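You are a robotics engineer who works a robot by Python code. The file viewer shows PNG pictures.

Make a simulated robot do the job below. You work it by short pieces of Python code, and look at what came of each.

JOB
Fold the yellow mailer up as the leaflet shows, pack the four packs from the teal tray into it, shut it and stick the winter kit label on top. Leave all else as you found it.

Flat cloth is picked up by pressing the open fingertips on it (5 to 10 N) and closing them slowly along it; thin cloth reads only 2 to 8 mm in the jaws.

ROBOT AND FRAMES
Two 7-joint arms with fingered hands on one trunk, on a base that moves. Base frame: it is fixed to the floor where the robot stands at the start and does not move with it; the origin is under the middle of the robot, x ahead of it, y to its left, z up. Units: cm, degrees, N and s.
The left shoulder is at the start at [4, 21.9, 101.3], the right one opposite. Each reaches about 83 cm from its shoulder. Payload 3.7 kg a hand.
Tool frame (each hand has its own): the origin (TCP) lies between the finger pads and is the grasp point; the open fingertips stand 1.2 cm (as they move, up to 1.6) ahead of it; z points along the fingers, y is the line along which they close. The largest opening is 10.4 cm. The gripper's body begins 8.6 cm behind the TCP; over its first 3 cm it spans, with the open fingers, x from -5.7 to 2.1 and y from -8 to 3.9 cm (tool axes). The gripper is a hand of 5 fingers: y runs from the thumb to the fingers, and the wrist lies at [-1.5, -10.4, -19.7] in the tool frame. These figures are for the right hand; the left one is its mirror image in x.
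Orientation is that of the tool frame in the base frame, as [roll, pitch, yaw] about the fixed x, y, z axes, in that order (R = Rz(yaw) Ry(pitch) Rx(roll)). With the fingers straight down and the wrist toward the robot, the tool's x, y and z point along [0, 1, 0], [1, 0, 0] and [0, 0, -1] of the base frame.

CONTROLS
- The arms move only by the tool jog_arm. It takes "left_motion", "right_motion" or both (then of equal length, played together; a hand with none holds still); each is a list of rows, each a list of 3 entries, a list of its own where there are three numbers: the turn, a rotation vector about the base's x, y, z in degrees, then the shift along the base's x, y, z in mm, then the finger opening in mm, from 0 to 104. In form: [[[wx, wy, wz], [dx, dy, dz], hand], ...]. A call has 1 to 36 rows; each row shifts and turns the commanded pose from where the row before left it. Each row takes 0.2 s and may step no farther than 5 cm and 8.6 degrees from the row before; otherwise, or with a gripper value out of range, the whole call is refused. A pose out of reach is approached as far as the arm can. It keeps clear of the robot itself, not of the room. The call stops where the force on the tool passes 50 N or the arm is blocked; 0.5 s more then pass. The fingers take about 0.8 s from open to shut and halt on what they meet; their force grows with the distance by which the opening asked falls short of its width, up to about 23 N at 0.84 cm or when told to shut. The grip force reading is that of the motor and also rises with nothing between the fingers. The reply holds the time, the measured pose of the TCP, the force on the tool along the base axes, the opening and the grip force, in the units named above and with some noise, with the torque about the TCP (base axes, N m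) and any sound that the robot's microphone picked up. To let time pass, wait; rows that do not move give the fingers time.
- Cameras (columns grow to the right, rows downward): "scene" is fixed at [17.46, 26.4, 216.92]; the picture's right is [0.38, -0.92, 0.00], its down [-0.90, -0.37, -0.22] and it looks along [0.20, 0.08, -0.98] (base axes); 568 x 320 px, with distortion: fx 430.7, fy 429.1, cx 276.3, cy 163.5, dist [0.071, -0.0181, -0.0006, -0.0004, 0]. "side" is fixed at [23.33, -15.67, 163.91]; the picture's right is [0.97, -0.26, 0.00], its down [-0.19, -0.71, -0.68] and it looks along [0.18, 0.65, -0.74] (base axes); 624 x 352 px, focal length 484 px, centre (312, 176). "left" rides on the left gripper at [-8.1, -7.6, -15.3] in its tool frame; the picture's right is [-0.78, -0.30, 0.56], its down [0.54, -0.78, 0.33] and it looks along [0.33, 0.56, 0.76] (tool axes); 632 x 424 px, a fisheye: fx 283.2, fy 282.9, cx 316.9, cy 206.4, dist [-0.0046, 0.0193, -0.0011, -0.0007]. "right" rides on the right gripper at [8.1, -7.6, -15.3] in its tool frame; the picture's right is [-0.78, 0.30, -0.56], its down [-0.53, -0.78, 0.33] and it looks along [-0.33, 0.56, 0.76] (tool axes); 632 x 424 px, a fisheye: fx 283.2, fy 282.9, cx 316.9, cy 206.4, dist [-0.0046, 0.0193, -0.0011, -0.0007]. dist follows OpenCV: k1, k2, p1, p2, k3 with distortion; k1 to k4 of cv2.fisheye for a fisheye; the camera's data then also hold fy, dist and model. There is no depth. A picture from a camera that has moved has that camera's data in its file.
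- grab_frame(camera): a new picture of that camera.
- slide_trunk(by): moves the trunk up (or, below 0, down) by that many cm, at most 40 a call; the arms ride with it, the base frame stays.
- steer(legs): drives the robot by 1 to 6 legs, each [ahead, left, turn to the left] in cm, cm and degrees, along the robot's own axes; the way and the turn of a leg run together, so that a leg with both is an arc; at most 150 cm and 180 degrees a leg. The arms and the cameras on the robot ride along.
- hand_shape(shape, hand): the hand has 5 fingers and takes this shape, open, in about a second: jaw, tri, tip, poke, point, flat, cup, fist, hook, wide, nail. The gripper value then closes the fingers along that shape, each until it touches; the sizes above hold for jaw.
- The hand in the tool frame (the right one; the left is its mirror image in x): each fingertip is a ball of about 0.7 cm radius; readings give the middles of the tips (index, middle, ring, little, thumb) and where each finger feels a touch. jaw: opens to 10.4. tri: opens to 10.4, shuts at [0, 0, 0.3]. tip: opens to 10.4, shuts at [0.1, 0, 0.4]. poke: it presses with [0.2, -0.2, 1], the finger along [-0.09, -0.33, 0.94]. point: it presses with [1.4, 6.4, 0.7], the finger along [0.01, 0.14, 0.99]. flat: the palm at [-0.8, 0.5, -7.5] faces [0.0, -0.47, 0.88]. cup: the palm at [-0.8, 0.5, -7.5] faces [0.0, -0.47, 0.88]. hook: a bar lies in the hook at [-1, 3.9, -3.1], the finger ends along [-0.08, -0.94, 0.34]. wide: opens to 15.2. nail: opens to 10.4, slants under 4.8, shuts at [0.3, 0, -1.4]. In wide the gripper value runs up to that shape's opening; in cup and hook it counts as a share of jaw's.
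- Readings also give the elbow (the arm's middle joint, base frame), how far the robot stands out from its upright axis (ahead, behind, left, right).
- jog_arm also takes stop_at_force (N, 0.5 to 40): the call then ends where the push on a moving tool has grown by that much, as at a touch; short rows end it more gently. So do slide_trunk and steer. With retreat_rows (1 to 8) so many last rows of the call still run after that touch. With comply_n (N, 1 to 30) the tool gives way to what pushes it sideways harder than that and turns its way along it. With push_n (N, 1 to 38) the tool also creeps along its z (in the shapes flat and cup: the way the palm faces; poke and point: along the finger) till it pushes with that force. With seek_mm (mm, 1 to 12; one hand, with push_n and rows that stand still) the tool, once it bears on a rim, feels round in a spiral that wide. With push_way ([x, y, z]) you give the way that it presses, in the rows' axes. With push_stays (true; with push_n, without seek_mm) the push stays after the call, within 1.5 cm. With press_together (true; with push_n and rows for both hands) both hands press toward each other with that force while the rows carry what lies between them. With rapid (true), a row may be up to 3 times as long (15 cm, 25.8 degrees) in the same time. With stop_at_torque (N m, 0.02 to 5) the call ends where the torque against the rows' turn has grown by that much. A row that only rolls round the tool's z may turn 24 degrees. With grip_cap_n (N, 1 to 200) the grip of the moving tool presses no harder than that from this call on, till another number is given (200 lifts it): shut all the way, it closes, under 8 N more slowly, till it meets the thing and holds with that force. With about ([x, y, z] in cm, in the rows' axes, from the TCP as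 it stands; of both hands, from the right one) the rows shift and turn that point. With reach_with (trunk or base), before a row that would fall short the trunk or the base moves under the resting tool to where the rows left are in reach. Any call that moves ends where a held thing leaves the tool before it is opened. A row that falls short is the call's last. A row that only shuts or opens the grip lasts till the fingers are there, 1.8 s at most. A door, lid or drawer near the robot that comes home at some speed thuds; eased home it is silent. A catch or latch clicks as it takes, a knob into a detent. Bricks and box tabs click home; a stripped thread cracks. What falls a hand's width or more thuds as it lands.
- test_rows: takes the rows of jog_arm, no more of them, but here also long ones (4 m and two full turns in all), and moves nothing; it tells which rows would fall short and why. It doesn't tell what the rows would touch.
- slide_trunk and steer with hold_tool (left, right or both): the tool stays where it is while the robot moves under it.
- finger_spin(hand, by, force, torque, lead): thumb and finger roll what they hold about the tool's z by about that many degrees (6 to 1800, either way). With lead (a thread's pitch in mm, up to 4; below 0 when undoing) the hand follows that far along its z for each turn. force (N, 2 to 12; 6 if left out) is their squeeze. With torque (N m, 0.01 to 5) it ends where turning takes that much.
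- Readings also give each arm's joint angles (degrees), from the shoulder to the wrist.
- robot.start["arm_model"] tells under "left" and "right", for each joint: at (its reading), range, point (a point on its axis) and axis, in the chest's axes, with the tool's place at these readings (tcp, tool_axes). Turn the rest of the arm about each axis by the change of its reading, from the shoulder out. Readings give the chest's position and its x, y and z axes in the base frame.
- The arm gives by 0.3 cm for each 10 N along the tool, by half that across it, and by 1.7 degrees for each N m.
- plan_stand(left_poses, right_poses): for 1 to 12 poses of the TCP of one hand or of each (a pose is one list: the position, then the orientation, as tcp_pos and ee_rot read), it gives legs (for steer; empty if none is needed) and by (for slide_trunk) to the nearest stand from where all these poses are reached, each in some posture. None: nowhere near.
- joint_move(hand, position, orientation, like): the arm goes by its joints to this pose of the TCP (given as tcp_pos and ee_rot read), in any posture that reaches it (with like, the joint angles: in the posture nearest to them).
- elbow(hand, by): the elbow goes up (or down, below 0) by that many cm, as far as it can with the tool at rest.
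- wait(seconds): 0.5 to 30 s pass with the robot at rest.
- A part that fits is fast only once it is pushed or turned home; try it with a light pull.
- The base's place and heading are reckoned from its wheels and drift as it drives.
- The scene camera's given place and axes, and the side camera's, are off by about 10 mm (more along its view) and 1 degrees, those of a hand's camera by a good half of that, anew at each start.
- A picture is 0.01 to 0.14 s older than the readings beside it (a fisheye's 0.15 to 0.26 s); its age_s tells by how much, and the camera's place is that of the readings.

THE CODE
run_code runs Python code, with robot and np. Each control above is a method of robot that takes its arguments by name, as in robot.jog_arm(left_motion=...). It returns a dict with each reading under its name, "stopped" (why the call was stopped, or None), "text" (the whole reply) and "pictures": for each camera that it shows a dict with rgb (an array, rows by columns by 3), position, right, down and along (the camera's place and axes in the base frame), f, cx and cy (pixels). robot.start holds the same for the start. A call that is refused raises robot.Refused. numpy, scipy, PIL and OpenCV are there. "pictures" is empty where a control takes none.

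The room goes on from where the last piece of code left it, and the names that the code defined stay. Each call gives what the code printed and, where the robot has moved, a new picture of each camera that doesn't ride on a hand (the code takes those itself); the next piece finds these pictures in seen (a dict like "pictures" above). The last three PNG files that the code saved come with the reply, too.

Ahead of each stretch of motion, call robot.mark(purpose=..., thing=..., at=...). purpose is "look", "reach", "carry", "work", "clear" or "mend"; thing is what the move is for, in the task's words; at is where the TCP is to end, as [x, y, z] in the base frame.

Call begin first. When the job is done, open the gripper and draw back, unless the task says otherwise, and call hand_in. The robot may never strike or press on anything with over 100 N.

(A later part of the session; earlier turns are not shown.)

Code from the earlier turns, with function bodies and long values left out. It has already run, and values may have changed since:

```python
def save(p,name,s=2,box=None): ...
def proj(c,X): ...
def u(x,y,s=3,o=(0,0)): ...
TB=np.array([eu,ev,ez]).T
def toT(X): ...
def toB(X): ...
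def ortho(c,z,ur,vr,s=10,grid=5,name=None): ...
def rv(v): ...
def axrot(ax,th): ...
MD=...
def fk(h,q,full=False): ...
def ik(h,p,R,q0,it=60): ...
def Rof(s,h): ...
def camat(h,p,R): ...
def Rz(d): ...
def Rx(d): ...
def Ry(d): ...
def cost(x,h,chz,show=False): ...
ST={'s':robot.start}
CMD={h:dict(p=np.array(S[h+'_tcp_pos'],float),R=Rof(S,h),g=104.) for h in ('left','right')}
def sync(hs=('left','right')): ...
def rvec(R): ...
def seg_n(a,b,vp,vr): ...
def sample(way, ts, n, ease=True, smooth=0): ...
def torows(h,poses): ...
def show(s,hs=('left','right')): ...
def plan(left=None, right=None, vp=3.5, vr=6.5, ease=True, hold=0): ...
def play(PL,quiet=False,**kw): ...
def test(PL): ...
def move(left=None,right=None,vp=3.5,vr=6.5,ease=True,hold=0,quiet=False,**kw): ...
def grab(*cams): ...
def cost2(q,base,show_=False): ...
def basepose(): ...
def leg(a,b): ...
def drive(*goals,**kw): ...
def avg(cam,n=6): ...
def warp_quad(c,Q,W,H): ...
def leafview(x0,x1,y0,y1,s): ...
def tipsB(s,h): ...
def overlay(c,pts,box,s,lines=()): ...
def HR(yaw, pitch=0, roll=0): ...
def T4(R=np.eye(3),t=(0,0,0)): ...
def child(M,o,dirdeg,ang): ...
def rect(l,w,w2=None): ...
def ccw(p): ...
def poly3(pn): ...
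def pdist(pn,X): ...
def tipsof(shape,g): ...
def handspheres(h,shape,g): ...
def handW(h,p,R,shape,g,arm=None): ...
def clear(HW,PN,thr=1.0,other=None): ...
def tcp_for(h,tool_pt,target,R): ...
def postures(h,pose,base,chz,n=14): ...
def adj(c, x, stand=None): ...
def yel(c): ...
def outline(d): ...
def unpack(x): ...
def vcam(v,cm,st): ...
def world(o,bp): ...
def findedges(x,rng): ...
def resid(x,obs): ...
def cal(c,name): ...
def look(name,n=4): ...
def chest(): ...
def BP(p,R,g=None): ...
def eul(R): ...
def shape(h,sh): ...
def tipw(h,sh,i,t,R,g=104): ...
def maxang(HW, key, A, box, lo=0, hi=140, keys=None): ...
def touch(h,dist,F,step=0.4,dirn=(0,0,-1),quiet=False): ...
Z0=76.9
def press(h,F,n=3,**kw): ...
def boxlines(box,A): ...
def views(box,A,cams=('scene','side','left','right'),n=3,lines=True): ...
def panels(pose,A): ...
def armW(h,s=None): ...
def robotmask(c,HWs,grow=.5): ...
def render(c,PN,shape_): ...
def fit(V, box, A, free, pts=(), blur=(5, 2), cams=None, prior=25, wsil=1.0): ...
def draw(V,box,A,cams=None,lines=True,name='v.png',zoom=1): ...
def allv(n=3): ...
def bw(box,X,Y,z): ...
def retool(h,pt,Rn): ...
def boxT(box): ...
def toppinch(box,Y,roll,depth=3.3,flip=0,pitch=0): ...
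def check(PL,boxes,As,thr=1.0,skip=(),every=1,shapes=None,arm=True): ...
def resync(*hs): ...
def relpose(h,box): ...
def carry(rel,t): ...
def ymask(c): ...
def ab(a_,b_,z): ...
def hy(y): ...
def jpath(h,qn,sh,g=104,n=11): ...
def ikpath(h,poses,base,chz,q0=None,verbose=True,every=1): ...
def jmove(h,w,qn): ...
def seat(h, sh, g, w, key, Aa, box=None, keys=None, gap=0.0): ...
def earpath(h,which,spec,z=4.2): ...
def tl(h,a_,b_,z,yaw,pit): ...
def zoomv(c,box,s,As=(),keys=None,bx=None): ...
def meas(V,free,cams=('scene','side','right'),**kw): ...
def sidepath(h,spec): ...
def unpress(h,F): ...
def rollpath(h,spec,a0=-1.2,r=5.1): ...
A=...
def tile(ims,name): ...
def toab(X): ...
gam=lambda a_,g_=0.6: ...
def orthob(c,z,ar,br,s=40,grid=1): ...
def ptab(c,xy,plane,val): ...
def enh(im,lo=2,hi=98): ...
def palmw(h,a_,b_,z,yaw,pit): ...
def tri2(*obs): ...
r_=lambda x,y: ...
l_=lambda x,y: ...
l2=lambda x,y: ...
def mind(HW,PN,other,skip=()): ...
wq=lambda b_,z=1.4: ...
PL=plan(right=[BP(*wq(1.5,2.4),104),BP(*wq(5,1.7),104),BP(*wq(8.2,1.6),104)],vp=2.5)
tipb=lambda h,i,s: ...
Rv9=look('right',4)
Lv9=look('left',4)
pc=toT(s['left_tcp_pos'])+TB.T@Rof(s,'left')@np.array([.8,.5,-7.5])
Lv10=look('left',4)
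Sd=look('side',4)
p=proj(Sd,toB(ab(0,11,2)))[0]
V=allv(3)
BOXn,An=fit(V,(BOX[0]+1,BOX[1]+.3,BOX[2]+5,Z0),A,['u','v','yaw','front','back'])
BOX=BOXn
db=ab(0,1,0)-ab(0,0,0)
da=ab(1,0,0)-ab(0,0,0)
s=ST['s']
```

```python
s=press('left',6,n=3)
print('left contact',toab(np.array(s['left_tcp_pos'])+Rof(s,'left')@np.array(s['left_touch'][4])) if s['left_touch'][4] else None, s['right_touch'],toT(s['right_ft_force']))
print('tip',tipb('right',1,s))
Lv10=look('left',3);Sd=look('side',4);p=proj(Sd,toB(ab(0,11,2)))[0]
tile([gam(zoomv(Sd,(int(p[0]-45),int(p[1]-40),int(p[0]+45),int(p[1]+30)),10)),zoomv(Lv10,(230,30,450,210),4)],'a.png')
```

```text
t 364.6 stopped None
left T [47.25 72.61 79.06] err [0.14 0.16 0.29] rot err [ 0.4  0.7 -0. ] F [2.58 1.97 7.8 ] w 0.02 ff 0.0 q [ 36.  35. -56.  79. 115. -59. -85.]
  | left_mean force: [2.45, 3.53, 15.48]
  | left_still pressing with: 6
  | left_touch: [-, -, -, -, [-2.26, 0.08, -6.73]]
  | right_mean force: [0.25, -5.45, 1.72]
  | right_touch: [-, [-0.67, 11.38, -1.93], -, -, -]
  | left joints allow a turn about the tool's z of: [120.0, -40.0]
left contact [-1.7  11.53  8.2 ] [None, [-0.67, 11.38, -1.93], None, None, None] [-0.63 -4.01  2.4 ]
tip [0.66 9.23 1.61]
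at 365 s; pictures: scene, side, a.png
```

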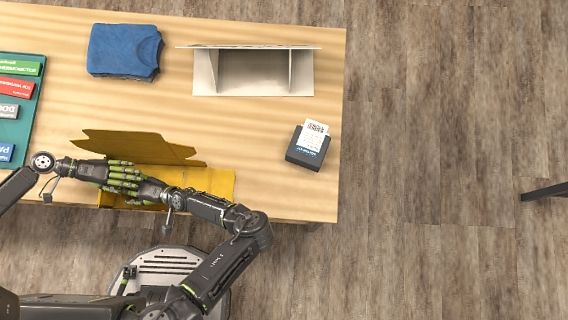

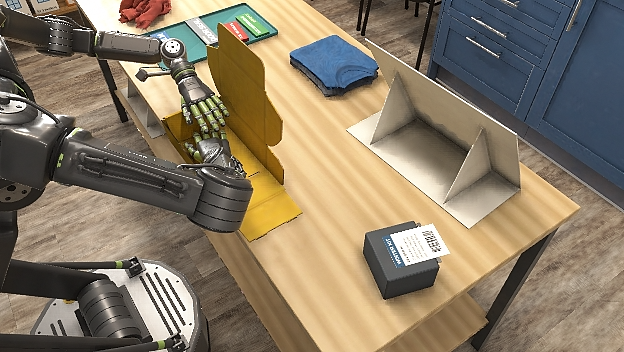

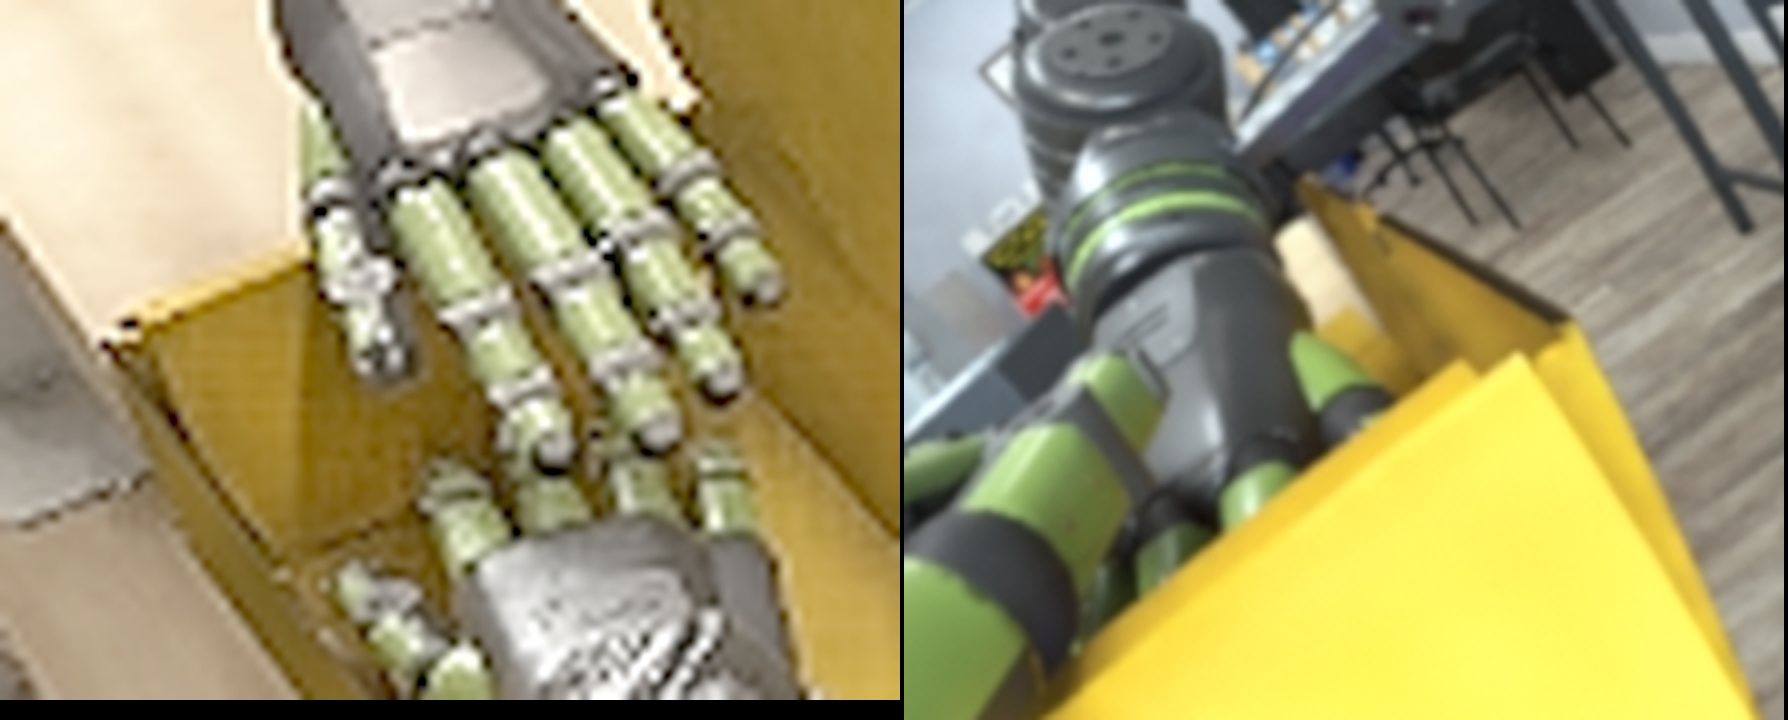

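```python
s=ST['s'];tc=np.array(s['left_touch'][4]);Pc=toT(np.array(s['left_tcp_pos'])+Rof(s,'left')@tc)
Rn=HR(hy(-90)-2,35);p_new=Pc+db*0.8+da*0.9+[0,0,0.15]-Rn@tc
CMD['left']['p']=np.array(s['left_tcp_pos'])-[0,0,0.3]
s=move(left=[BP(p_new,Rn,104)],vp=0.6,vr=3,quiet=True);print(s['stopped'],toT(s['left_ft_force']))
s=press('left',32,n=4,push_way=[0,0,-1])
cb=lambda h,i,s:toab(np.array(s[h+'_tcp_pos'])+Rof(s,h)@np.array(s[h+'_touch'][i])) if s[h+'_touch'][i] else None
print('left contact',cb('left',4,s),'right contact',cb('right',1,s),toT(s['right_ft_force']))
Lv10=look('left',3);save(Lv10,'a.png',2)
```

```text
None [-1.58  0.01  3.  ]
t 367.0 stopped None
left T [48.2  72.79 79.18] err [-0.11  0.06 -0.51] rot err [0.8 1.  0.2] F [-1.35  1.31 30.8 ] w 0.02 ff 0.0 q [ 34.  33. -51.  74. 121. -61. -92.]
  | left_mean force: [-1.67, -0.11, 21.68]
  | left_still pressing with: 32
  | left_touch: [-, -, -, -, [-2.49, 0.36, -6.8]]
  | right_mean force: [0.14, -0.09, -0.08]
  | left joints allow a turn about the tool's z of: [110.0, -50.0]
Traceback (most recent call last):
  File "code95", line 7, in <module>
    print('left contact',cb('left',4,s),'right contact',cb('right',1,s),toT(s['right_ft_force']))
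                                                        ~~^^^^^^^^^^^^^
  File "code95", line 6, in <lambda>
    cb=lambda h,i,s:toab(np.array(s[h+'_tcp_pos'])+Rof(s,h)@np.array(s[h+'_touch'][i])) if s[h+'_touch'][i] else None
                                                                                           ~^^^^^^^^^^^^
KeyError: 'right_touch'
at 367 s; pictures: scene, side
```

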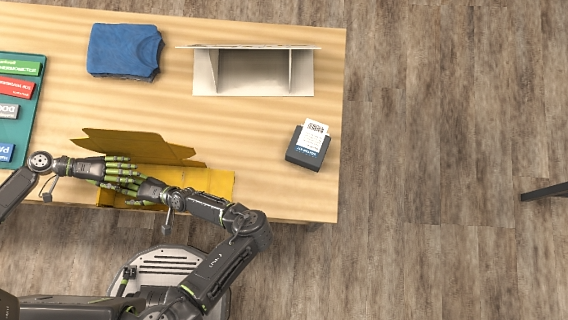

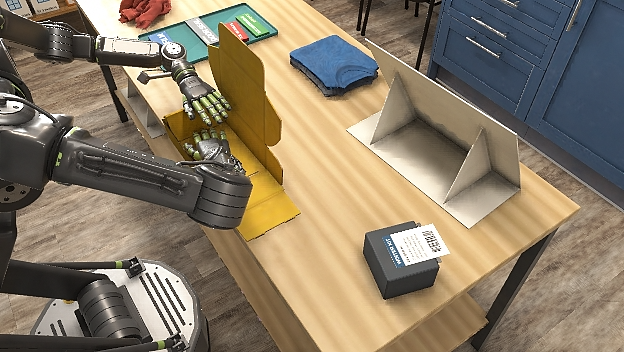

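```python
cb=lambda h,i,s:toab(np.array(s[h+'_tcp_pos'])+Rof(s,h)@np.array(s[h+'_touch'][i])) if s.get(h+'_touch') and s[h+'_touch'][i] else None
V=allv(3)
BOXn,An=fit(V,BOX,A,['u','v','yaw','front','back'])
BOX=BOXn;A.update(front=An['front'],back=An['back']);db=ab(0,1,0)-ab(0,0,0);da=ab(1,0,0)-ab(0,0,0)
s=ST['s'];print('left contact',cb('left',4,s),'tip',tipb('right',1,s))
print(mind(armW('right'),panels(BOX,A),armW('left'),('innerM','feM','beM','sideM','base')))
Sd=V['side'];p=proj(Sd,toB(ab(0,11,2)))[0]
tile([gam(zoomv(Sd,(int(p[0]-45),int(p[1]-40),int(p[0]+45),int(p[1]+30)),10,[A],['innerM'])),zoomv(V['left'],(230,60,450,240),4)],'a.png')
```

```text
u=47.2(0.0) v=64.6(0.0) yaw=180.0(0.1) front=85.3(0.5) back=84.5(0.1) cost 150
left contact [-1.31 11.75  8.15] tip [0.44 8.92 1.5 ]
[(0.5, 'feP~wrist'), (0.7, 'front~wrist'), (3.0, 'palm~O.index3')]
at 367 s; pictures: a.png
```

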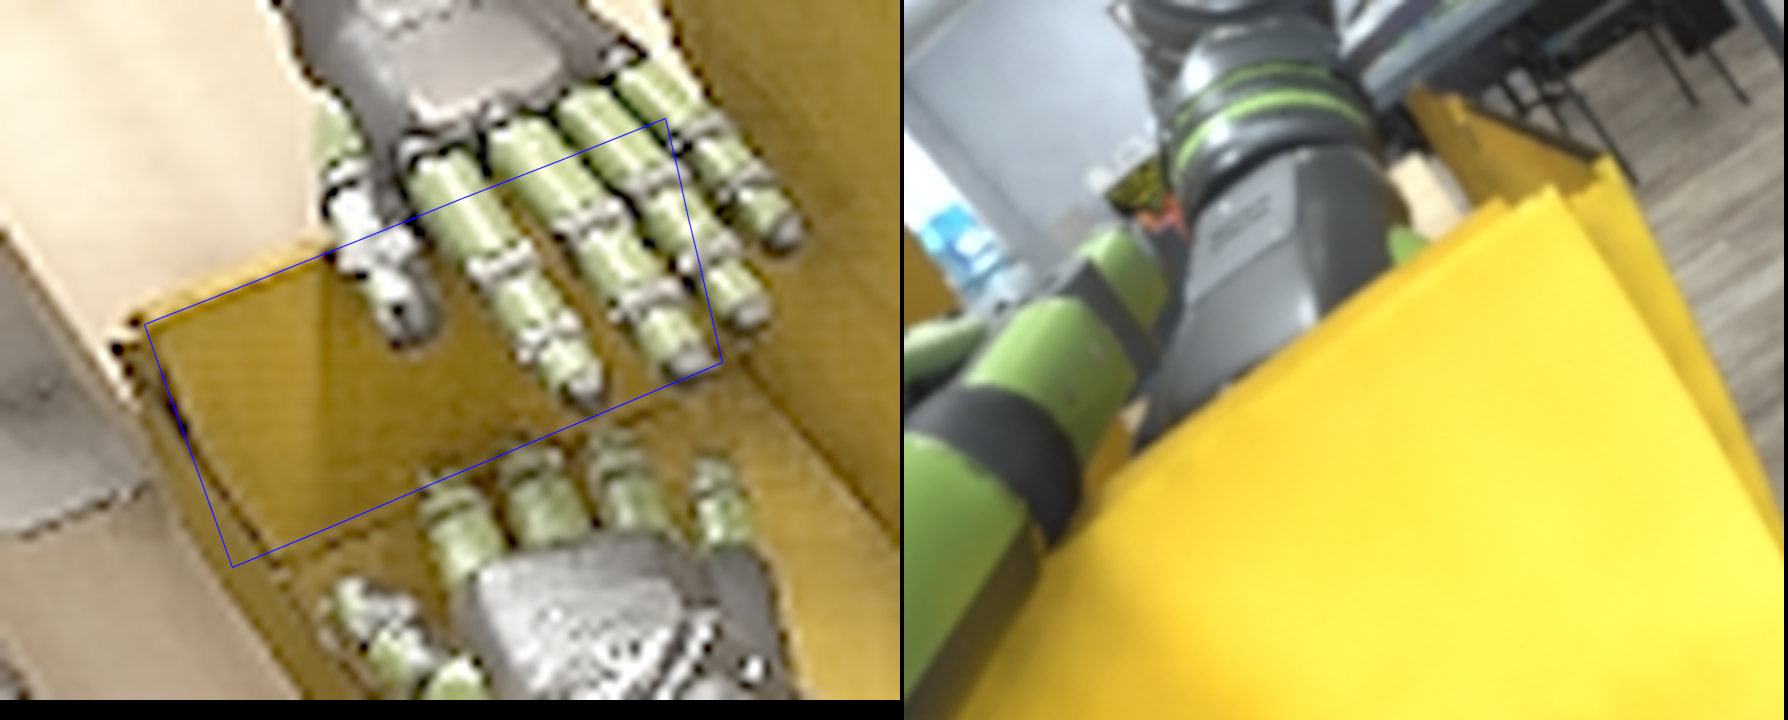

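```python
print(MD['left']['rng'])
s=ST['s'];tc=np.array(s['left_touch'][4]);Pc=toT(np.array(s['left_tcp_pos'])+Rof(s,'left')@tc)
CMD['left']['p']=np.array(s['left_tcp_pos']);R0_=TB.T@Rof(s,'left');Rn=Rz(0)@HR(hy(-90)-2,44)
PL=plan(left=[BP(Pc-Rn@tc-db*0.3,Rn,104)],vp=0.6,vr=3)
print(len(PL['left']),test(PL));arms=check(PL,BOX,A,1.0,skip=('innerM','topM','sideM','feM','beM'));print(arms['left'][-1][0].round())
```

```text
[[ -66.  170.]
 [ -23.  147.]
 [-147.  147.]
 [   2.  144.]
 [-164.  164.]
 [-115.  115.]
 [-172.  172.]]
5 every row is in reach
left fingertips at the last pose, as now bent (base frame): [[22.7, 77.8, 86.3], [25.1, 77.4, 87.1], [26.9, 78.9, 86.8], [28.4, 81.9, 86.2], [19.1, 81.2, 85.9]]
[  31.   28.  -46.   67.  128.  -67. -102.]
at 367 s; pictures: scene, side
```

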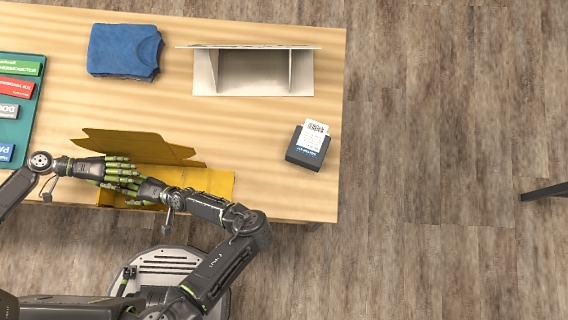

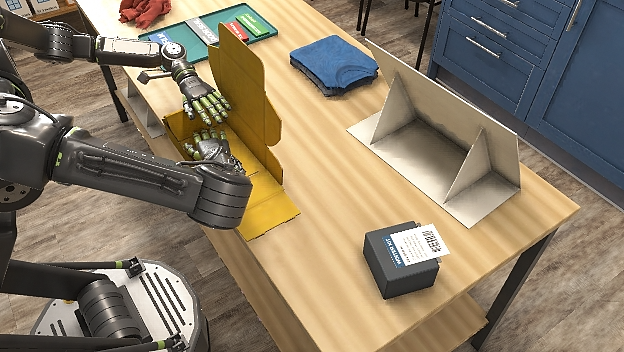

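```python
s=play(PL,push_n=30,push_stays=True,push_way=[0,0,-1]);CMD['left']['p']=np.array(s['left_tcp_pos'])
print('left contact',cb('left',4,s))
dn=db*0.88+np.array([0,0,0.47])
s=touch('right',3.6,18,step=0.4,dirn=dn)
print('tip',tipb('right',1,s),'contact',cb('right',1,s),'left contact',cb('left',4,s),toT(s['left_ft_force']))
V=allv(3);BOXn,An=fit(V,BOX,A,['u','v','yaw','front','back'])
BOX=BOXn;A.update(front=An['front'],back=An['back']);db=ab(0,1,0)-ab(0,0,0);da=ab(1,0,0)-ab(0,0,0)
print('tip',tipb('right',1,s),'contact',cb('right',1,s),'left contact',cb('left',4,s))
Sd=V['side'];p=proj(Sd,toB(ab(0,11,2)))[0]
tile([gam(zoomv(Sd,(int(p[0]-45),int(p[1]-40),int(p[0]+45),int(p[1]+30)),10)),zoomv(V['left'],(230,60,450,240),4)],'a.png')
```

```text
t 368.8 stopped None
left T [48.03 71.76 79.78] err [-0.14  0.28 -0.13] rot err [1.4 0.9 0.2] F [-4.6  5.7 33.7] w 0.02 ff 0.2 q [ 31.  29. -46.  68. 127. -67. -99.]
  | left_still pressing with: 30
  | left_touch: [-, -, -, -, [-2.34, 0.17, -7.09]]
  | left joints allow a turn about the tool's z of: [90.0, -60.0]
left contact [-1.26 11.9   8.25]
t 370.6 stopped stopped in row 7 (right hand): the force on the tool changed by as much as was asked; the commanded pose now lies on the row's line, as far along as the tool got
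right T [43.87 65.15 74.19] err [-0.19 -2.49 -1.38] rot err [ 0.3  0.4 -1.7] F [ -0.54 -11.76  -0.6 ] w 9.6 ff 0.0 q [  66.   37. -116.   96.  113.   -1.  -51.]
  | left_still pressing with: 30
  | left_touch: [-, -, -, -, [-2.34, 0.38, -6.93]]
  | right_touch: [-, [-0.74, 11.26, -1.8], -, -, -]
  | right joints allow a turn about the tool's z of: [40.0, -180.0]
  | stopped in row 7 (right hand): the force on the tool changed by as much as was asked; the commanded pose now lies on the row's line, as far along as the tool got
tip [0.37 9.5  1.99] contact [ 0.14 10.22  2.35] left contact [-1.28 11.68  8.27] [-5.56  8.77 31.1 ]
u=47.3(0.0) v=64.6(0.0) yaw=180.0(0.1) front=83.4(0.5) back=85.0(0.1) cost 168
tip [0.21 9.48 1.99] contact [-0.01 10.2   2.35] left contact [-1.43 11.66  8.27]
at 371 s; pictures: scene, side, a.png
```

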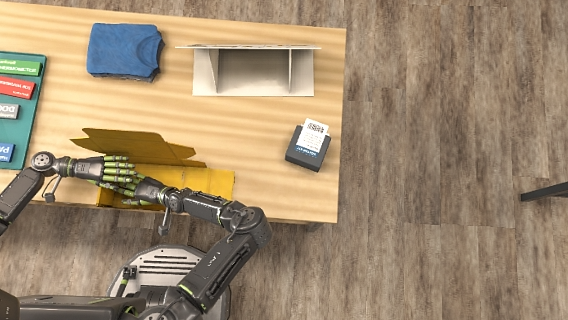

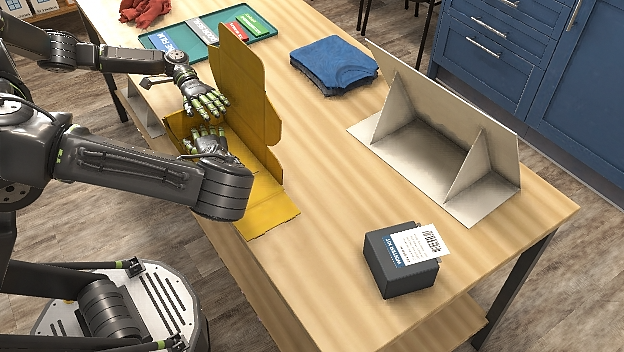

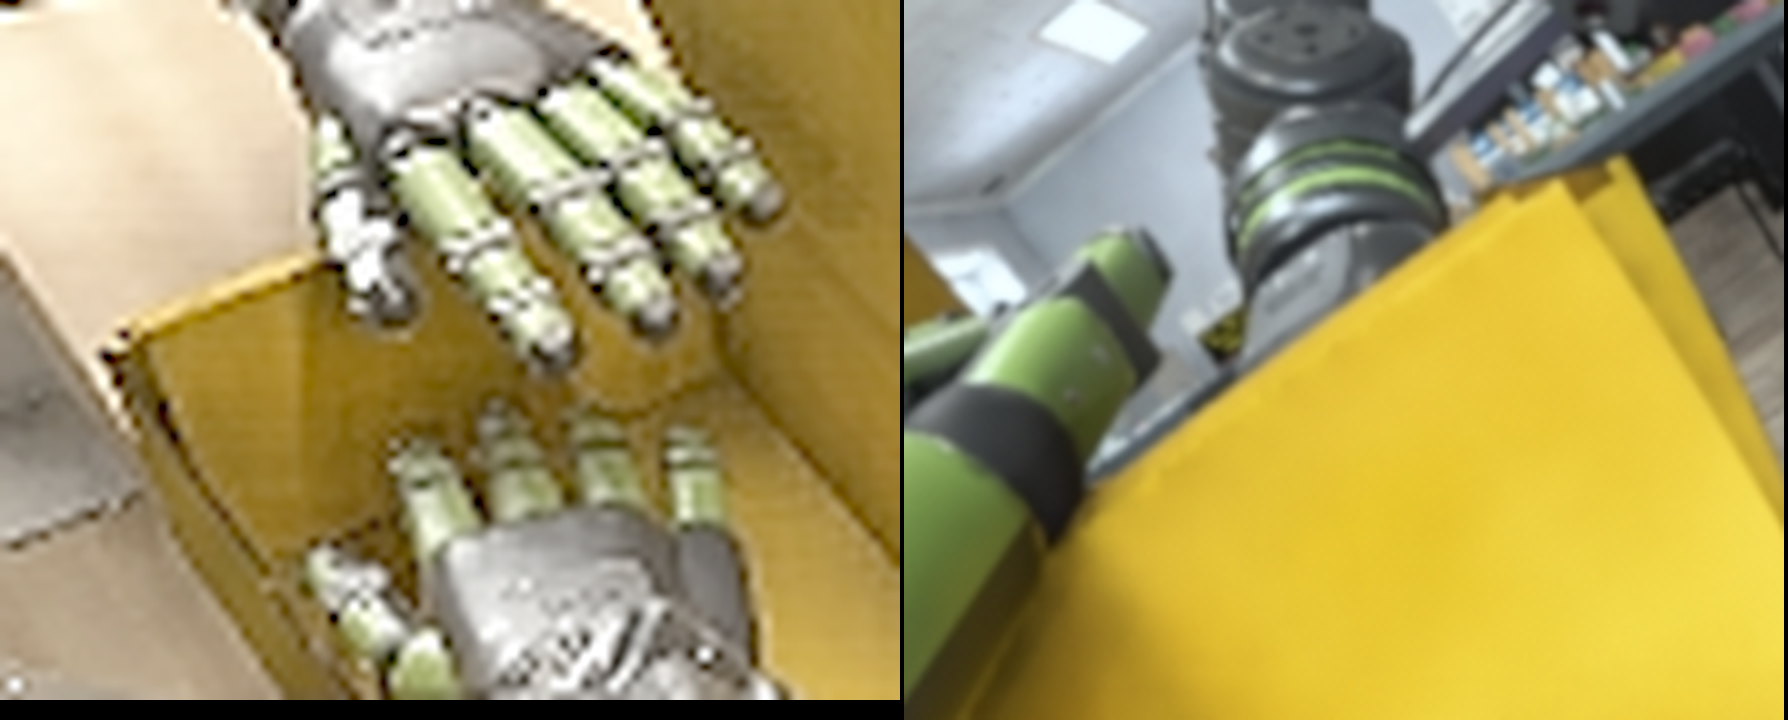

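```python
unpress('left',30);print(toab(CMD['left']['p']),toab(CMD['right']['p']),toab(ST['s']['right_tcp_pos']))
cl=CMD['left'];cr=CMD['right'];pl0=toT(ST['s']['left_tcp_pos']);Rl0=TB.T@cl['R'];pr0=toT(cr['p']);Rr0=TB.T@cr['R']
prb=pr0-db*1.0-np.array([0,0,.45])
L=[BP(pl0+[0,0,1.2],Rl0,104),BP(*tl('left',0.8,9.0,12.0,90,32),104),BP(*tl('left',0.4,14.8,9.0,90,22),104),BP(*tl('left',0.2,15.0,4.0,90,14),104),BP(*tl('left',0.2,13.8,2.0,90,12),104)]
PL=plan(left=L,right=[BP(prb,Rr0,104)]*5,vp=3.5)
print(len(PL['left']),test(PL));arms=check(PL,BOX,A,1.0);print(arms['left'][-1][0].round(),arms['left'][-1][2][3].round())
```

```text
[0.7  7.15 1.25] [-3.44  0.55 -2.71] [-3.44  0.55 -2.71]
9 every row is in reach
left fingertips at the last pose, as now bent (base frame): [[17.2, 89.8, 78.9], [19.7, 89.3, 79.0], [21.4, 90.8, 79.3], [22.8, 93.8, 80.0], [13.4, 92.7, 80.7]]
right fingertips at the last pose, as now bent (base frame): [[18.9, 83.7, 78.7], [21.2, 85.0, 78.3], [23.4, 84.3, 78.8], [25.8, 81.9, 79.3], [16.5, 79.0, 79.8]]
0 left ['thumb1~feM -0.2', 'palm~beM -0.2', 'thumb1~sideM -1.3', 'thumb1~topM -1.4', 'thumb1~innerM -1.0']
0 right ['index3~base 0.9', 'wrist~front 0.7', 'wrist~feP 0.8', 'middle3~innerM 0.5']
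1 left ['thumb1~sideM 0.5', 'thumb1~topM 0.5', 'thumb1~innerM 0.7']
1 right ['index3~base 0.7', 'wrist~front 0.7', 'wrist~feP 0.6', 'middle3~innerM 0.9', 'index3~TABLE 0.9']
2 right ['index3~base 0.7', 'wrist~front 0.7', 'wrist~feP 0.6', 'middle3~innerM 0.9', 'index3~TABLE 0.9']
3 right ['index3~base 0.7', 'wrist~front 0.7', 'wrist~feP 0.6', 'middle3~innerM 0.9', 'index3~TABLE 0.9']
4 right ['index3~base 0.7', 'wrist~front 0.7', 'wrist~feP 0.6', 'middle3~innerM 0.9', 'index3~TABLE 0.9']
5 right ['index3~base 0.7', 'wrist~front 0.7', 'wrist~feP 0.6', 'middle3~innerM 0.9', 'index3~TABLE 0.9']
6 right ['index3~base 0.7', 'wrist~front 0.7', 'wrist~feP 0.6', 'middle3~innerM 0.9', 'index3~TABLE 0.9']
7 right ['index3~base 0.7', 'wrist~front 0.7', 'wrist~feP 0.6', 'middle3~innerM 0.9', 'index3~TABLE 0.9']
8 left ['middle3~sideM 0.9']
8 right ['index3~base 0.7', 'wrist~front 0.7', 'wrist~feP 0.6', 'middle3~innerM 0.9', 'index3~TABLE 0.9']
[ 33.  48. -52.  77. 109. -64. -89.] [ 21. 111. 101.]
at 371 s; pictures: scene, side
```

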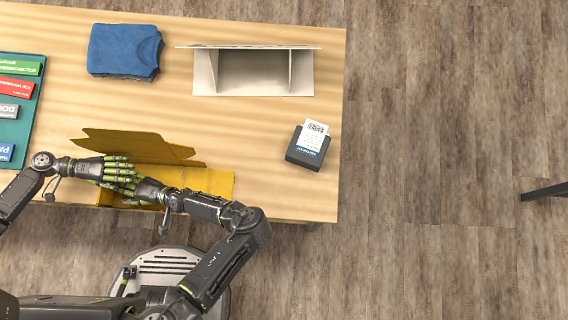

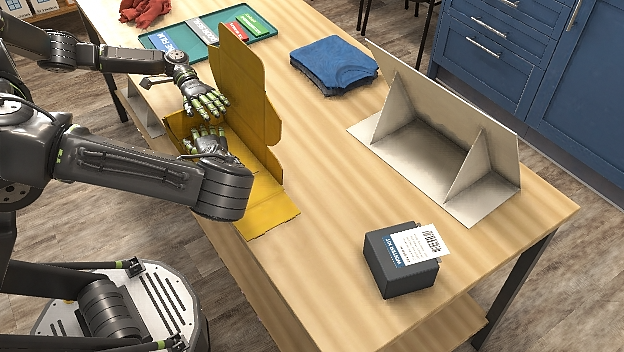

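```python
s=play(PL);resync('left','right')
V=allv(3);BOXn,An=fit(V,BOX,A,['u','v','yaw','front','back'])
BOX=BOXn;A.update(front=An['front'],back=An['back']);db=ab(0,1,0)-ab(0,0,0);da=ab(1,0,0)-ab(0,0,0)
print('rtip',tipb('right',1,s),'contact',cb('right',1,s),'ltip',tipb('left',1,s))
Sd=V['side'];p=proj(Sd,toB(ab(0,11,2)))[0]
tile([gam(zoomv(Sd,(int(p[0]-45),int(p[1]-40),int(p[0]+45),int(p[1]+30)),10)),zoomv(V['left'],(200,60,420,240),4)],'a.png')
```

```text
t 373.6 stopped None
left T [46.68 88.06 74.87] err [ 0.21 -0.36  0.13] rot err [0.  0.2 0.2] F [ 0.26  0.44 -0.2 ] w 0.02 ff 0.0 q [ 34.  48. -53.  79. 109. -63. -87.]
right T [43.91 64.41 73.8 ] err [0.04 0.26 0.06] rot err [-0.7  0.1 -0.9] F [-0.92 -0.21  0.2 ] w 9.6 ff 0.1 q [  66.   38. -115.   96.  112.   -3.  -52.]
  | left joints allow a turn about the tool's z of: [120.0, -40.0]
  | right joints allow a turn about the tool's z of: [40.0, -180.0]
u=47.1(0.0) v=64.7(0.0) yaw=180.1(0.1) front=84.8(1.1) back=84.4(0.1) cost 145
rtip [0.39 8.78 1.73] contact None ltip [ 0.77 13.38  2.09]
at 374 s; pictures: scene, side, a.png
```

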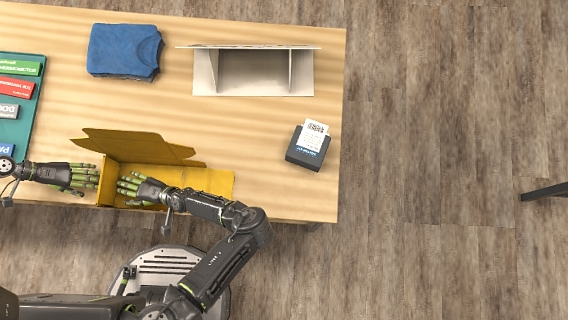

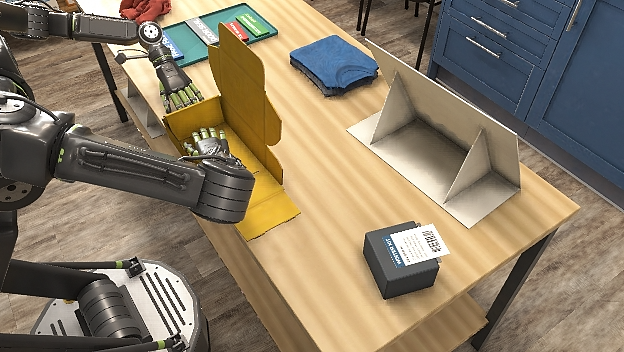

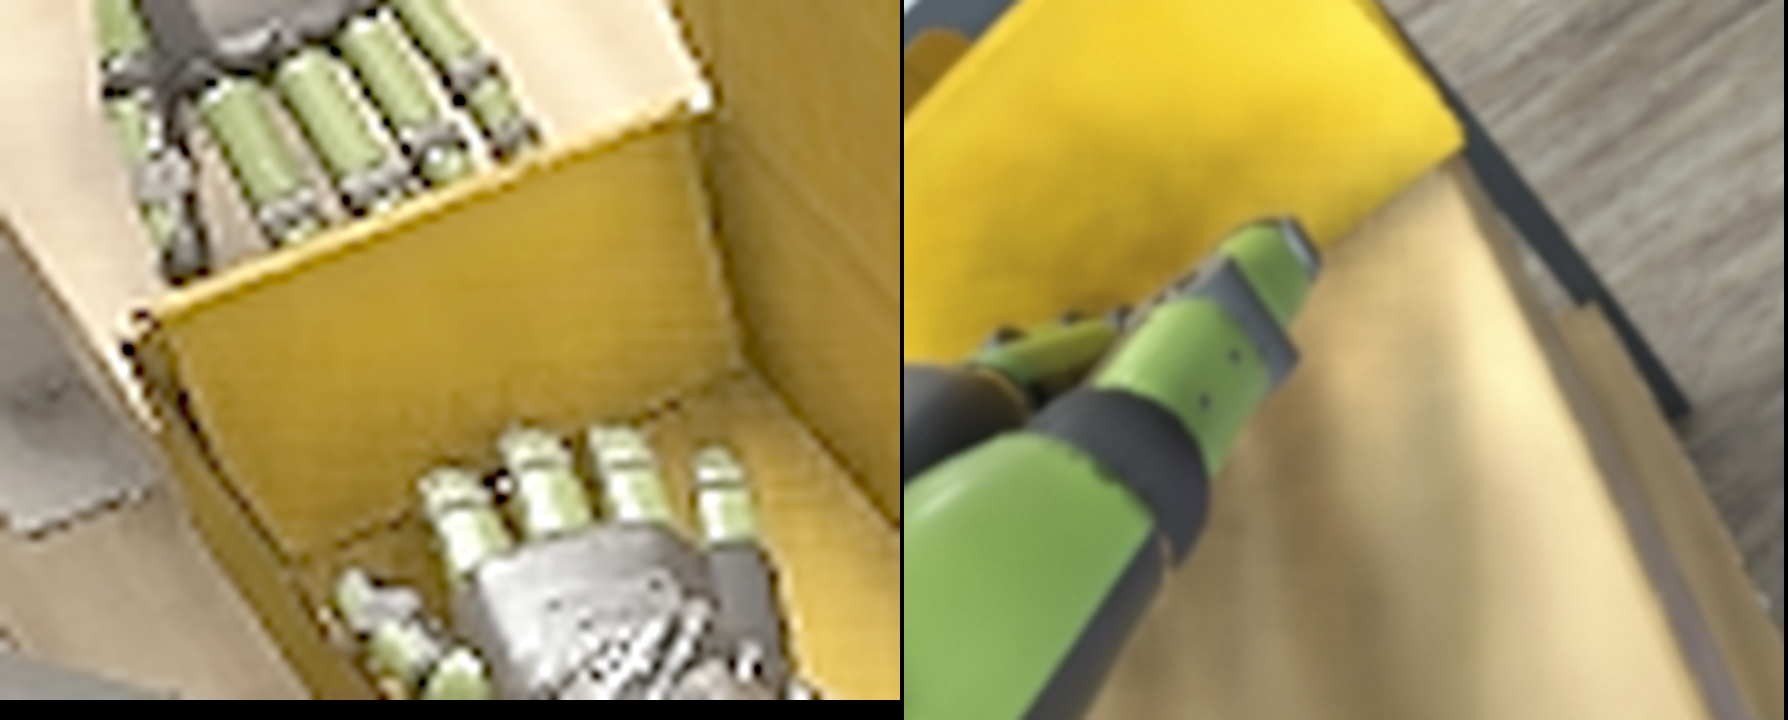

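```python
cl=CMD['left'];cr=CMD['right'];n=11
PL={'left':[(cl['p']+toB(-db*0.18*(i+1)-da*min(0.35,0.18*(i+1))-np.array([0,0,min(.3,.15*(i+1))])),cl['R'],104) for i in range(n)],
    'right':[(cr['p']+toB(db*0.32*(i+1)),cr['R'],104) for i in range(n)]}
Rl_,Rr_=cl['R'],cr['R']
s=play(PL,stop_at_force=24);CMD['left']['R']=Rl_;CMD['right']['R']=Rr_
print('rtip',tipb('right',1,s),'contact',cb('right',1,s),'ltip',tipb('left',1,s),'contact',cb('left',1,s))
Sd=look('side',4);p=proj(Sd,toB(ab(0,11,2)))[0];Lv=look('left',2)
tile([gam(zoomv(Sd,(int(p[0]-45),int(p[1]-40),int(p[0]+45),int(p[1]+30)),10)),zoomv(Lv,(200,20,420,200),4)],'a.png')
```

```text
t 376.2 stopped stopped in row 11 (right hand): the force on the tool changed by as much as was asked; the commanded pose now lies on the row's line, as far along as the tool got
left T [46.53 87.66 74.97] err [0.2  1.59 0.4 ] rot err [-1.9 -0.8  1.3] F [ 0.33  9.93 -0.5 ] w 0.02 ff 0.0 q [ 32.  48. -52.  79. 111. -62. -88.]
right T [43.92 66.45 73.93] err [ 0.02 -1.48  0.13] rot err [ 1.9  0.3 -3. ] F [  0.52 -10.22  -0.8 ] w 9.6 ff 0.0 q [  67.   35. -119.   96.  111.    4.  -48.]
  | left_touch: [-, [0.7, 11.45, -2.11], -, -, -]
  | right_touch: [-, [-0.66, 11.49, -1.99], -, -, -]
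  | left joints allow a turn about the tool's z of: [120.0, -40.0]
  | right joints allow a turn about the tool's z of: [40.0, 0.0]
  | stopped in row 11 (right hand): the force on the tool changed by as much as was asked; the commanded pose now lies on the row's line, as far along as the tool got
rtip [ 0.65 10.41  2.45] contact [ 0.45 11.34  2.63] ltip [ 0.75 13.08  2.64] contact [ 0.44 12.37  2.89]
at 376 s; pictures: scene, side, a.png
```

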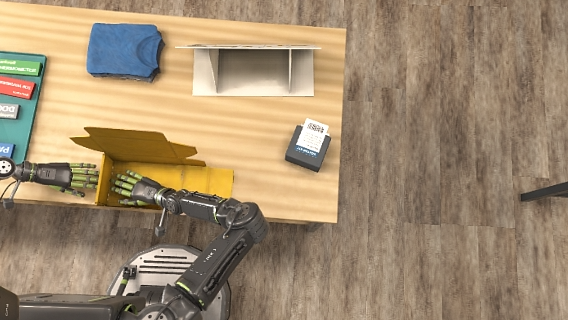

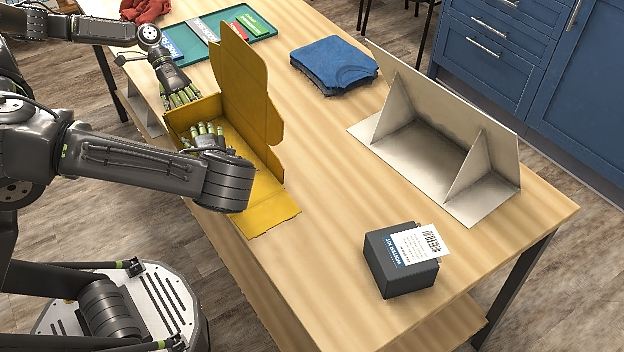

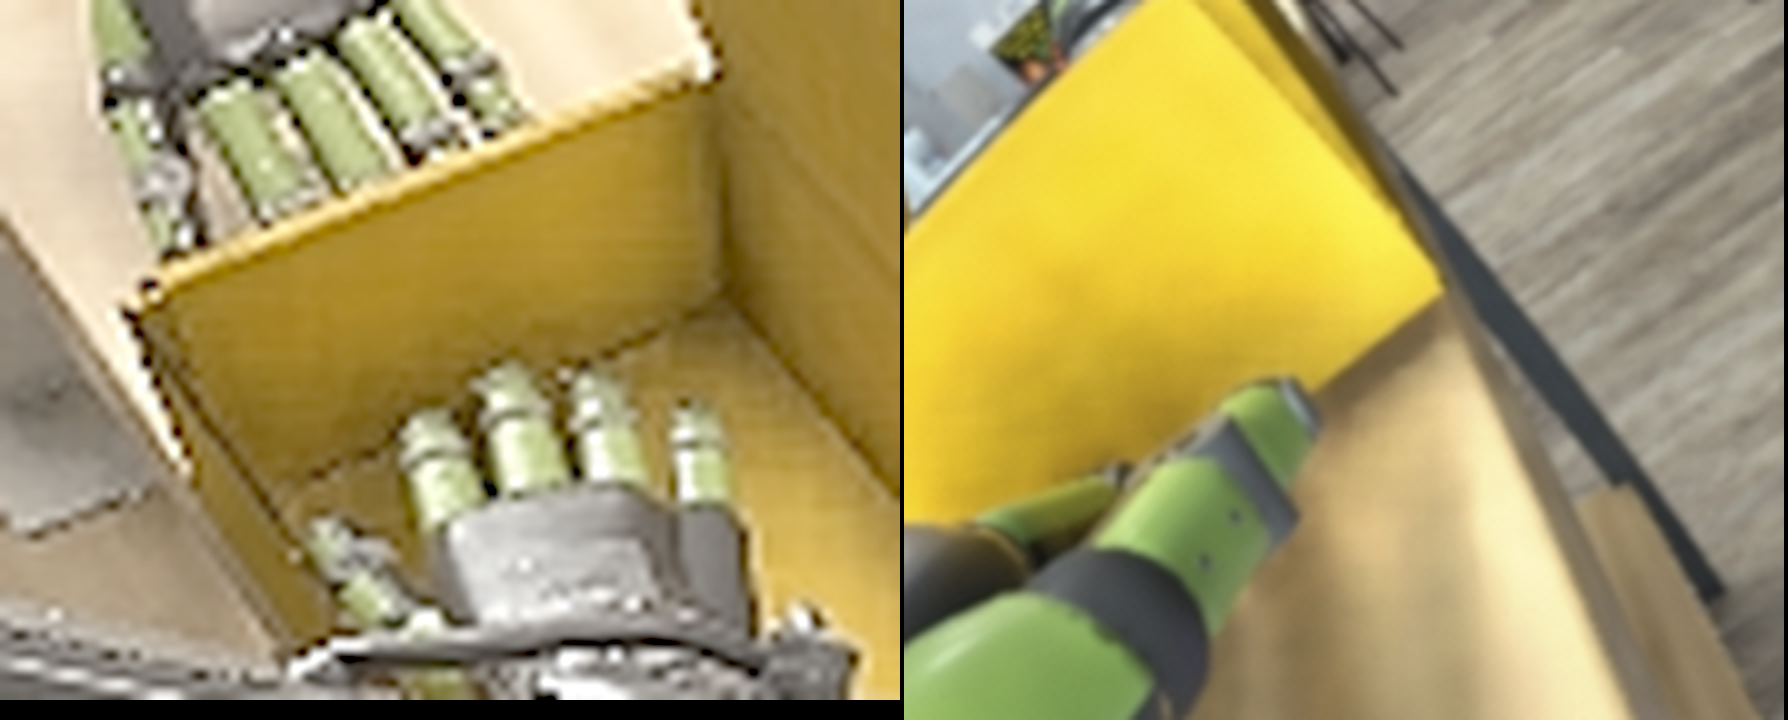

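```python
print(s['text']);print([k for k in s.keys()])
V=allv(8)
tile([zoomv(V['left'],(180,0,400,150),4),gam(zoomv(V['right'],(280,0,500,150),4))],'a.png')
```

```text
time: 376.2
left_tcp_pos: [15.63, 98.01, 74.97]
left_ee_rot: [166.0, -0.1, 20.2]
left_ft_force: [-2.9, 9.5, -0.5]
left_moment: [-0.44, -0.16, -0.01]
left_gripper_width: 0.02
left_finger_force: 0.0
left_shape: flat
left_fingertips: [[-1.07, 9.31, -2.13], [1.02, 10.7, -2.04], [3.15, 9.79, -2.41], [5.58, 7.6, -3.61], [-3.98, 5.61, -4.77]]
left_touch: [-, [0.7, 11.45, -2.11], -, -, -]
left_joint angles: [32.1, 48.2, -51.6, 79.0, 110.7, -62.5, -88.4]
left_elbow: [-16.25, 112.18, 100.86]
right_tcp_pos: [20.03, 77.09, 73.93]
right_ee_rot: [161.1, -0.2, -177.6]
right_ft_force: [3.8, -9.5, -0.8]
right_moment: [0.36, 0.2, -0.35]
right_gripper_width: 9.6
right_finger_force: 0.0
right_shape: flat
right_fingertips: [[1.26, 9.59, -2.46], [-1.12, 10.64, -2.09], [-3.24, 9.79, -2.47], [-5.51, 7.44, -3.63], [4.01, 5.58, -4.73]]
right_touch: [-, [-0.66, 11.49, -1.99], -, -, -]
right_joint angles: [67.4, 34.7, -118.8, 96.3, 111.4, 3.8, -47.7]
right_elbow: [22.71, 37.99, 107.61]
left joints allow a turn about the tool's z of: [120.0, -40.0]
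right joints allow a turn about the tool's z of: [40.0, 0.0]
trunk travel left (down, up): [-42.6, 4.5]
robot x, y, heading: [-17.02, 64.4, 19.6]
stands out: [48.3, 32.5, 52.1, 46.1]
chest position: [-16.74, 64.63, 118.98]
chest axes: [[0.9407, 0.3392, -0.0023], [-0.3392, 0.9407, -0.0008], [0.0019, 0.0015, 1.0]]
stopped in row 11 (right hand): the force on the tool changed by as much as was asked; the commanded pose now lies on the row's line, as far along as the tool got
['stopped', 'text', 'time', 'left_tcp_pos', 'left_ee_rot', 'left_ft_force', 'left_moment', 'left_gripper_width', 'left_finger_force', 'left_shape', 'left_fingertips', 'left_touch', 'left_joint angles', 'left_elbow', 'right_tcp_pos', 'right_ee_rot', 'right_ft_force', 'right_moment', 'right_gripper_width', 'right_finger_force', 'right_shape', 'right_fingertips', 'right_touch', 'right_joint angles', 'right_elbow', "left joints allow a turn about the tool's z of", "right joints allow a turn about the tool's z of", 'trunk travel left (down, up)', 'robot x, y, heading', 'stands out', 'chest position', 'chest axes', 'stopped in row 11 (right hand)', 'pictures']
at 376 s; pictures: a.png
```

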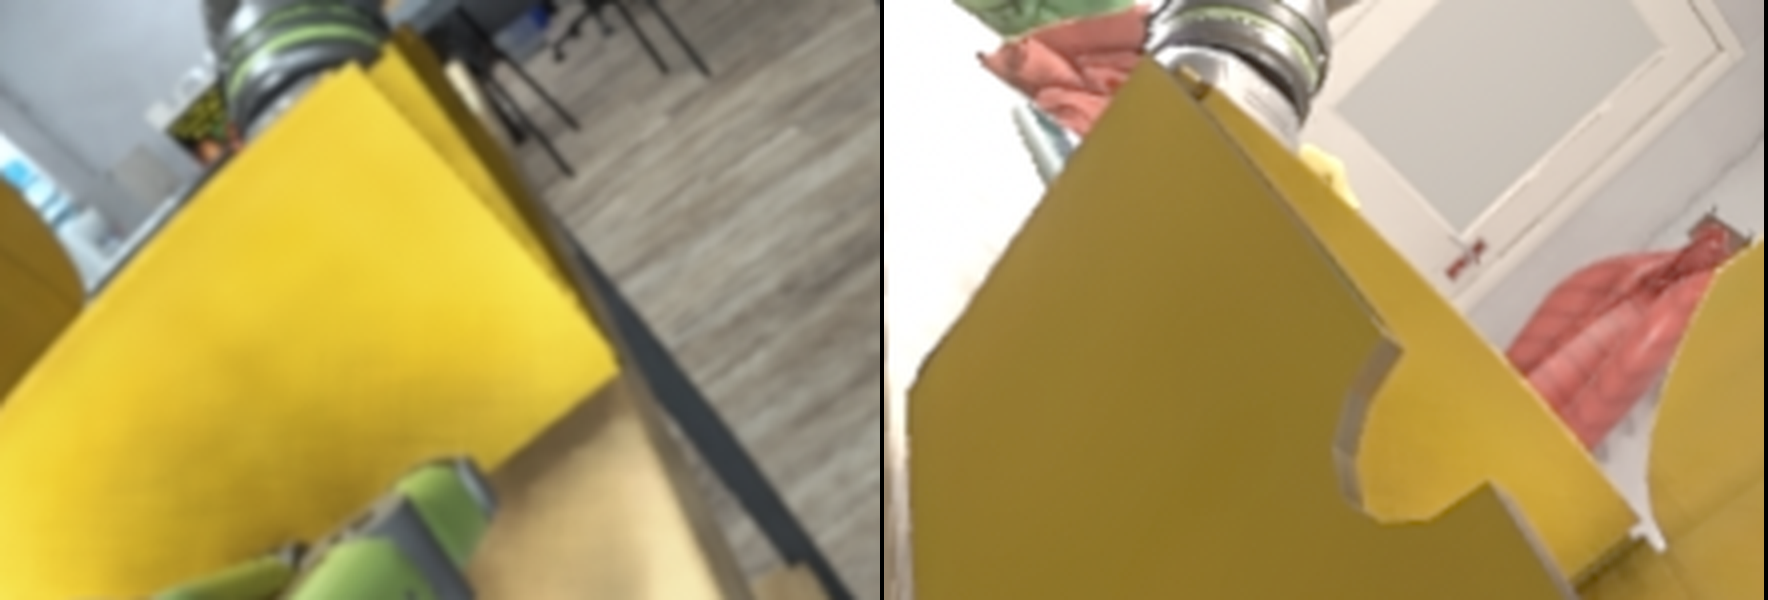

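```python
cl=CMD['left'];cr=CMD['right'];pl0=toT(cl['p']);Rl0=TB.T@cl['R'];pr0=toT(cr['p']);Rr0=TB.T@cr['R']
prb=pr0-db*0.55-np.array([0,0,.15])
L=[BP(pl0+db*1.3,Rl0,104),BP(*tl('left',0.3,15.0,5.0,90,14),104),BP(*tl('left',0.5,14.3,10.0,90,22),104),BP(*tl('left',0.9,8.0,11.6,90,28),104),BP(*palmw('left',1.0,11.7,10.3,90,28),104)]
PL=plan(left=L,right=[BP(prb,Rr0,104)]*5,vp=3.5)
arms=check({'left':PL['left']},BOX,{**A,'rollM':178},0.6)
s=play(PL);resync('left','right')
V=allv(3);BOXn,An=fit(V,BOX,A,['u','v','yaw','front','back'])
BOX=BOXn;A.update(front=An['front'],back=An['back'],rollM=179);db=ab(0,1,0)-ab(0,0,0);da=ab(1,0,0)-ab(0,0,0)
print('rtip',tipb('right',1,s),'contact',cb('right',1,s),'thumb low',toab(np.array(s['left_tcp_pos'])+Rof(s,'left')@[-2.25,.35,-6.7]))
Sd=V['side'];p=proj(Sd,toB(ab(0,11,2)))[0]
tile([gam(zoomv(Sd,(int(p[0]-45),int(p[1]-40),int(p[0]+45),int(p[1]+30)),10)),zoomv(V['left'],(230,60,450,240),4)],'a.png')
```

```text
0 left ['middle3~OTHER.middle3 2.5']
7 left ['thumb1~sideM 0.2', 'thumb1~topM 0.2', 'thumb1~innerM 0.3', 'index3~OTHER.palm 2.4']
t 379.0 stopped None
left T [46.95 72.82 80.39] err [-0.29 -0.52  0.05] rot err [-1.  -0.1  0.8] F [-0.19  0.06 -0.2 ] w 0.02 ff 0.0 q [ 33.  38. -52.  85. 114. -55. -82.]
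right T [44.04 66.19 73.9 ] err [0.11 0.3  0.12] rot err [ 1.2  0.1 -2. ] F [-0.76 -0.06 -0.2 ] w 9.6 ff 0.1 q [  67.   35. -118.   96.  111.    2.  -48.]
  | left joints allow a turn about the tool's z of: [130.0, -30.0]
  | right joints allow a turn about the tool's z of: [40.0, 0.0]
u=47.3(0.0) v=65.3(0.0) yaw=180.8(0.1) front=85.4(0.4) back=84.8(0.1) cost 133
rtip [0.47 9.82 2.28] contact None thumb low [-2.5  10.44  9.53]
at 379 s; pictures: scene, side, a.png
```

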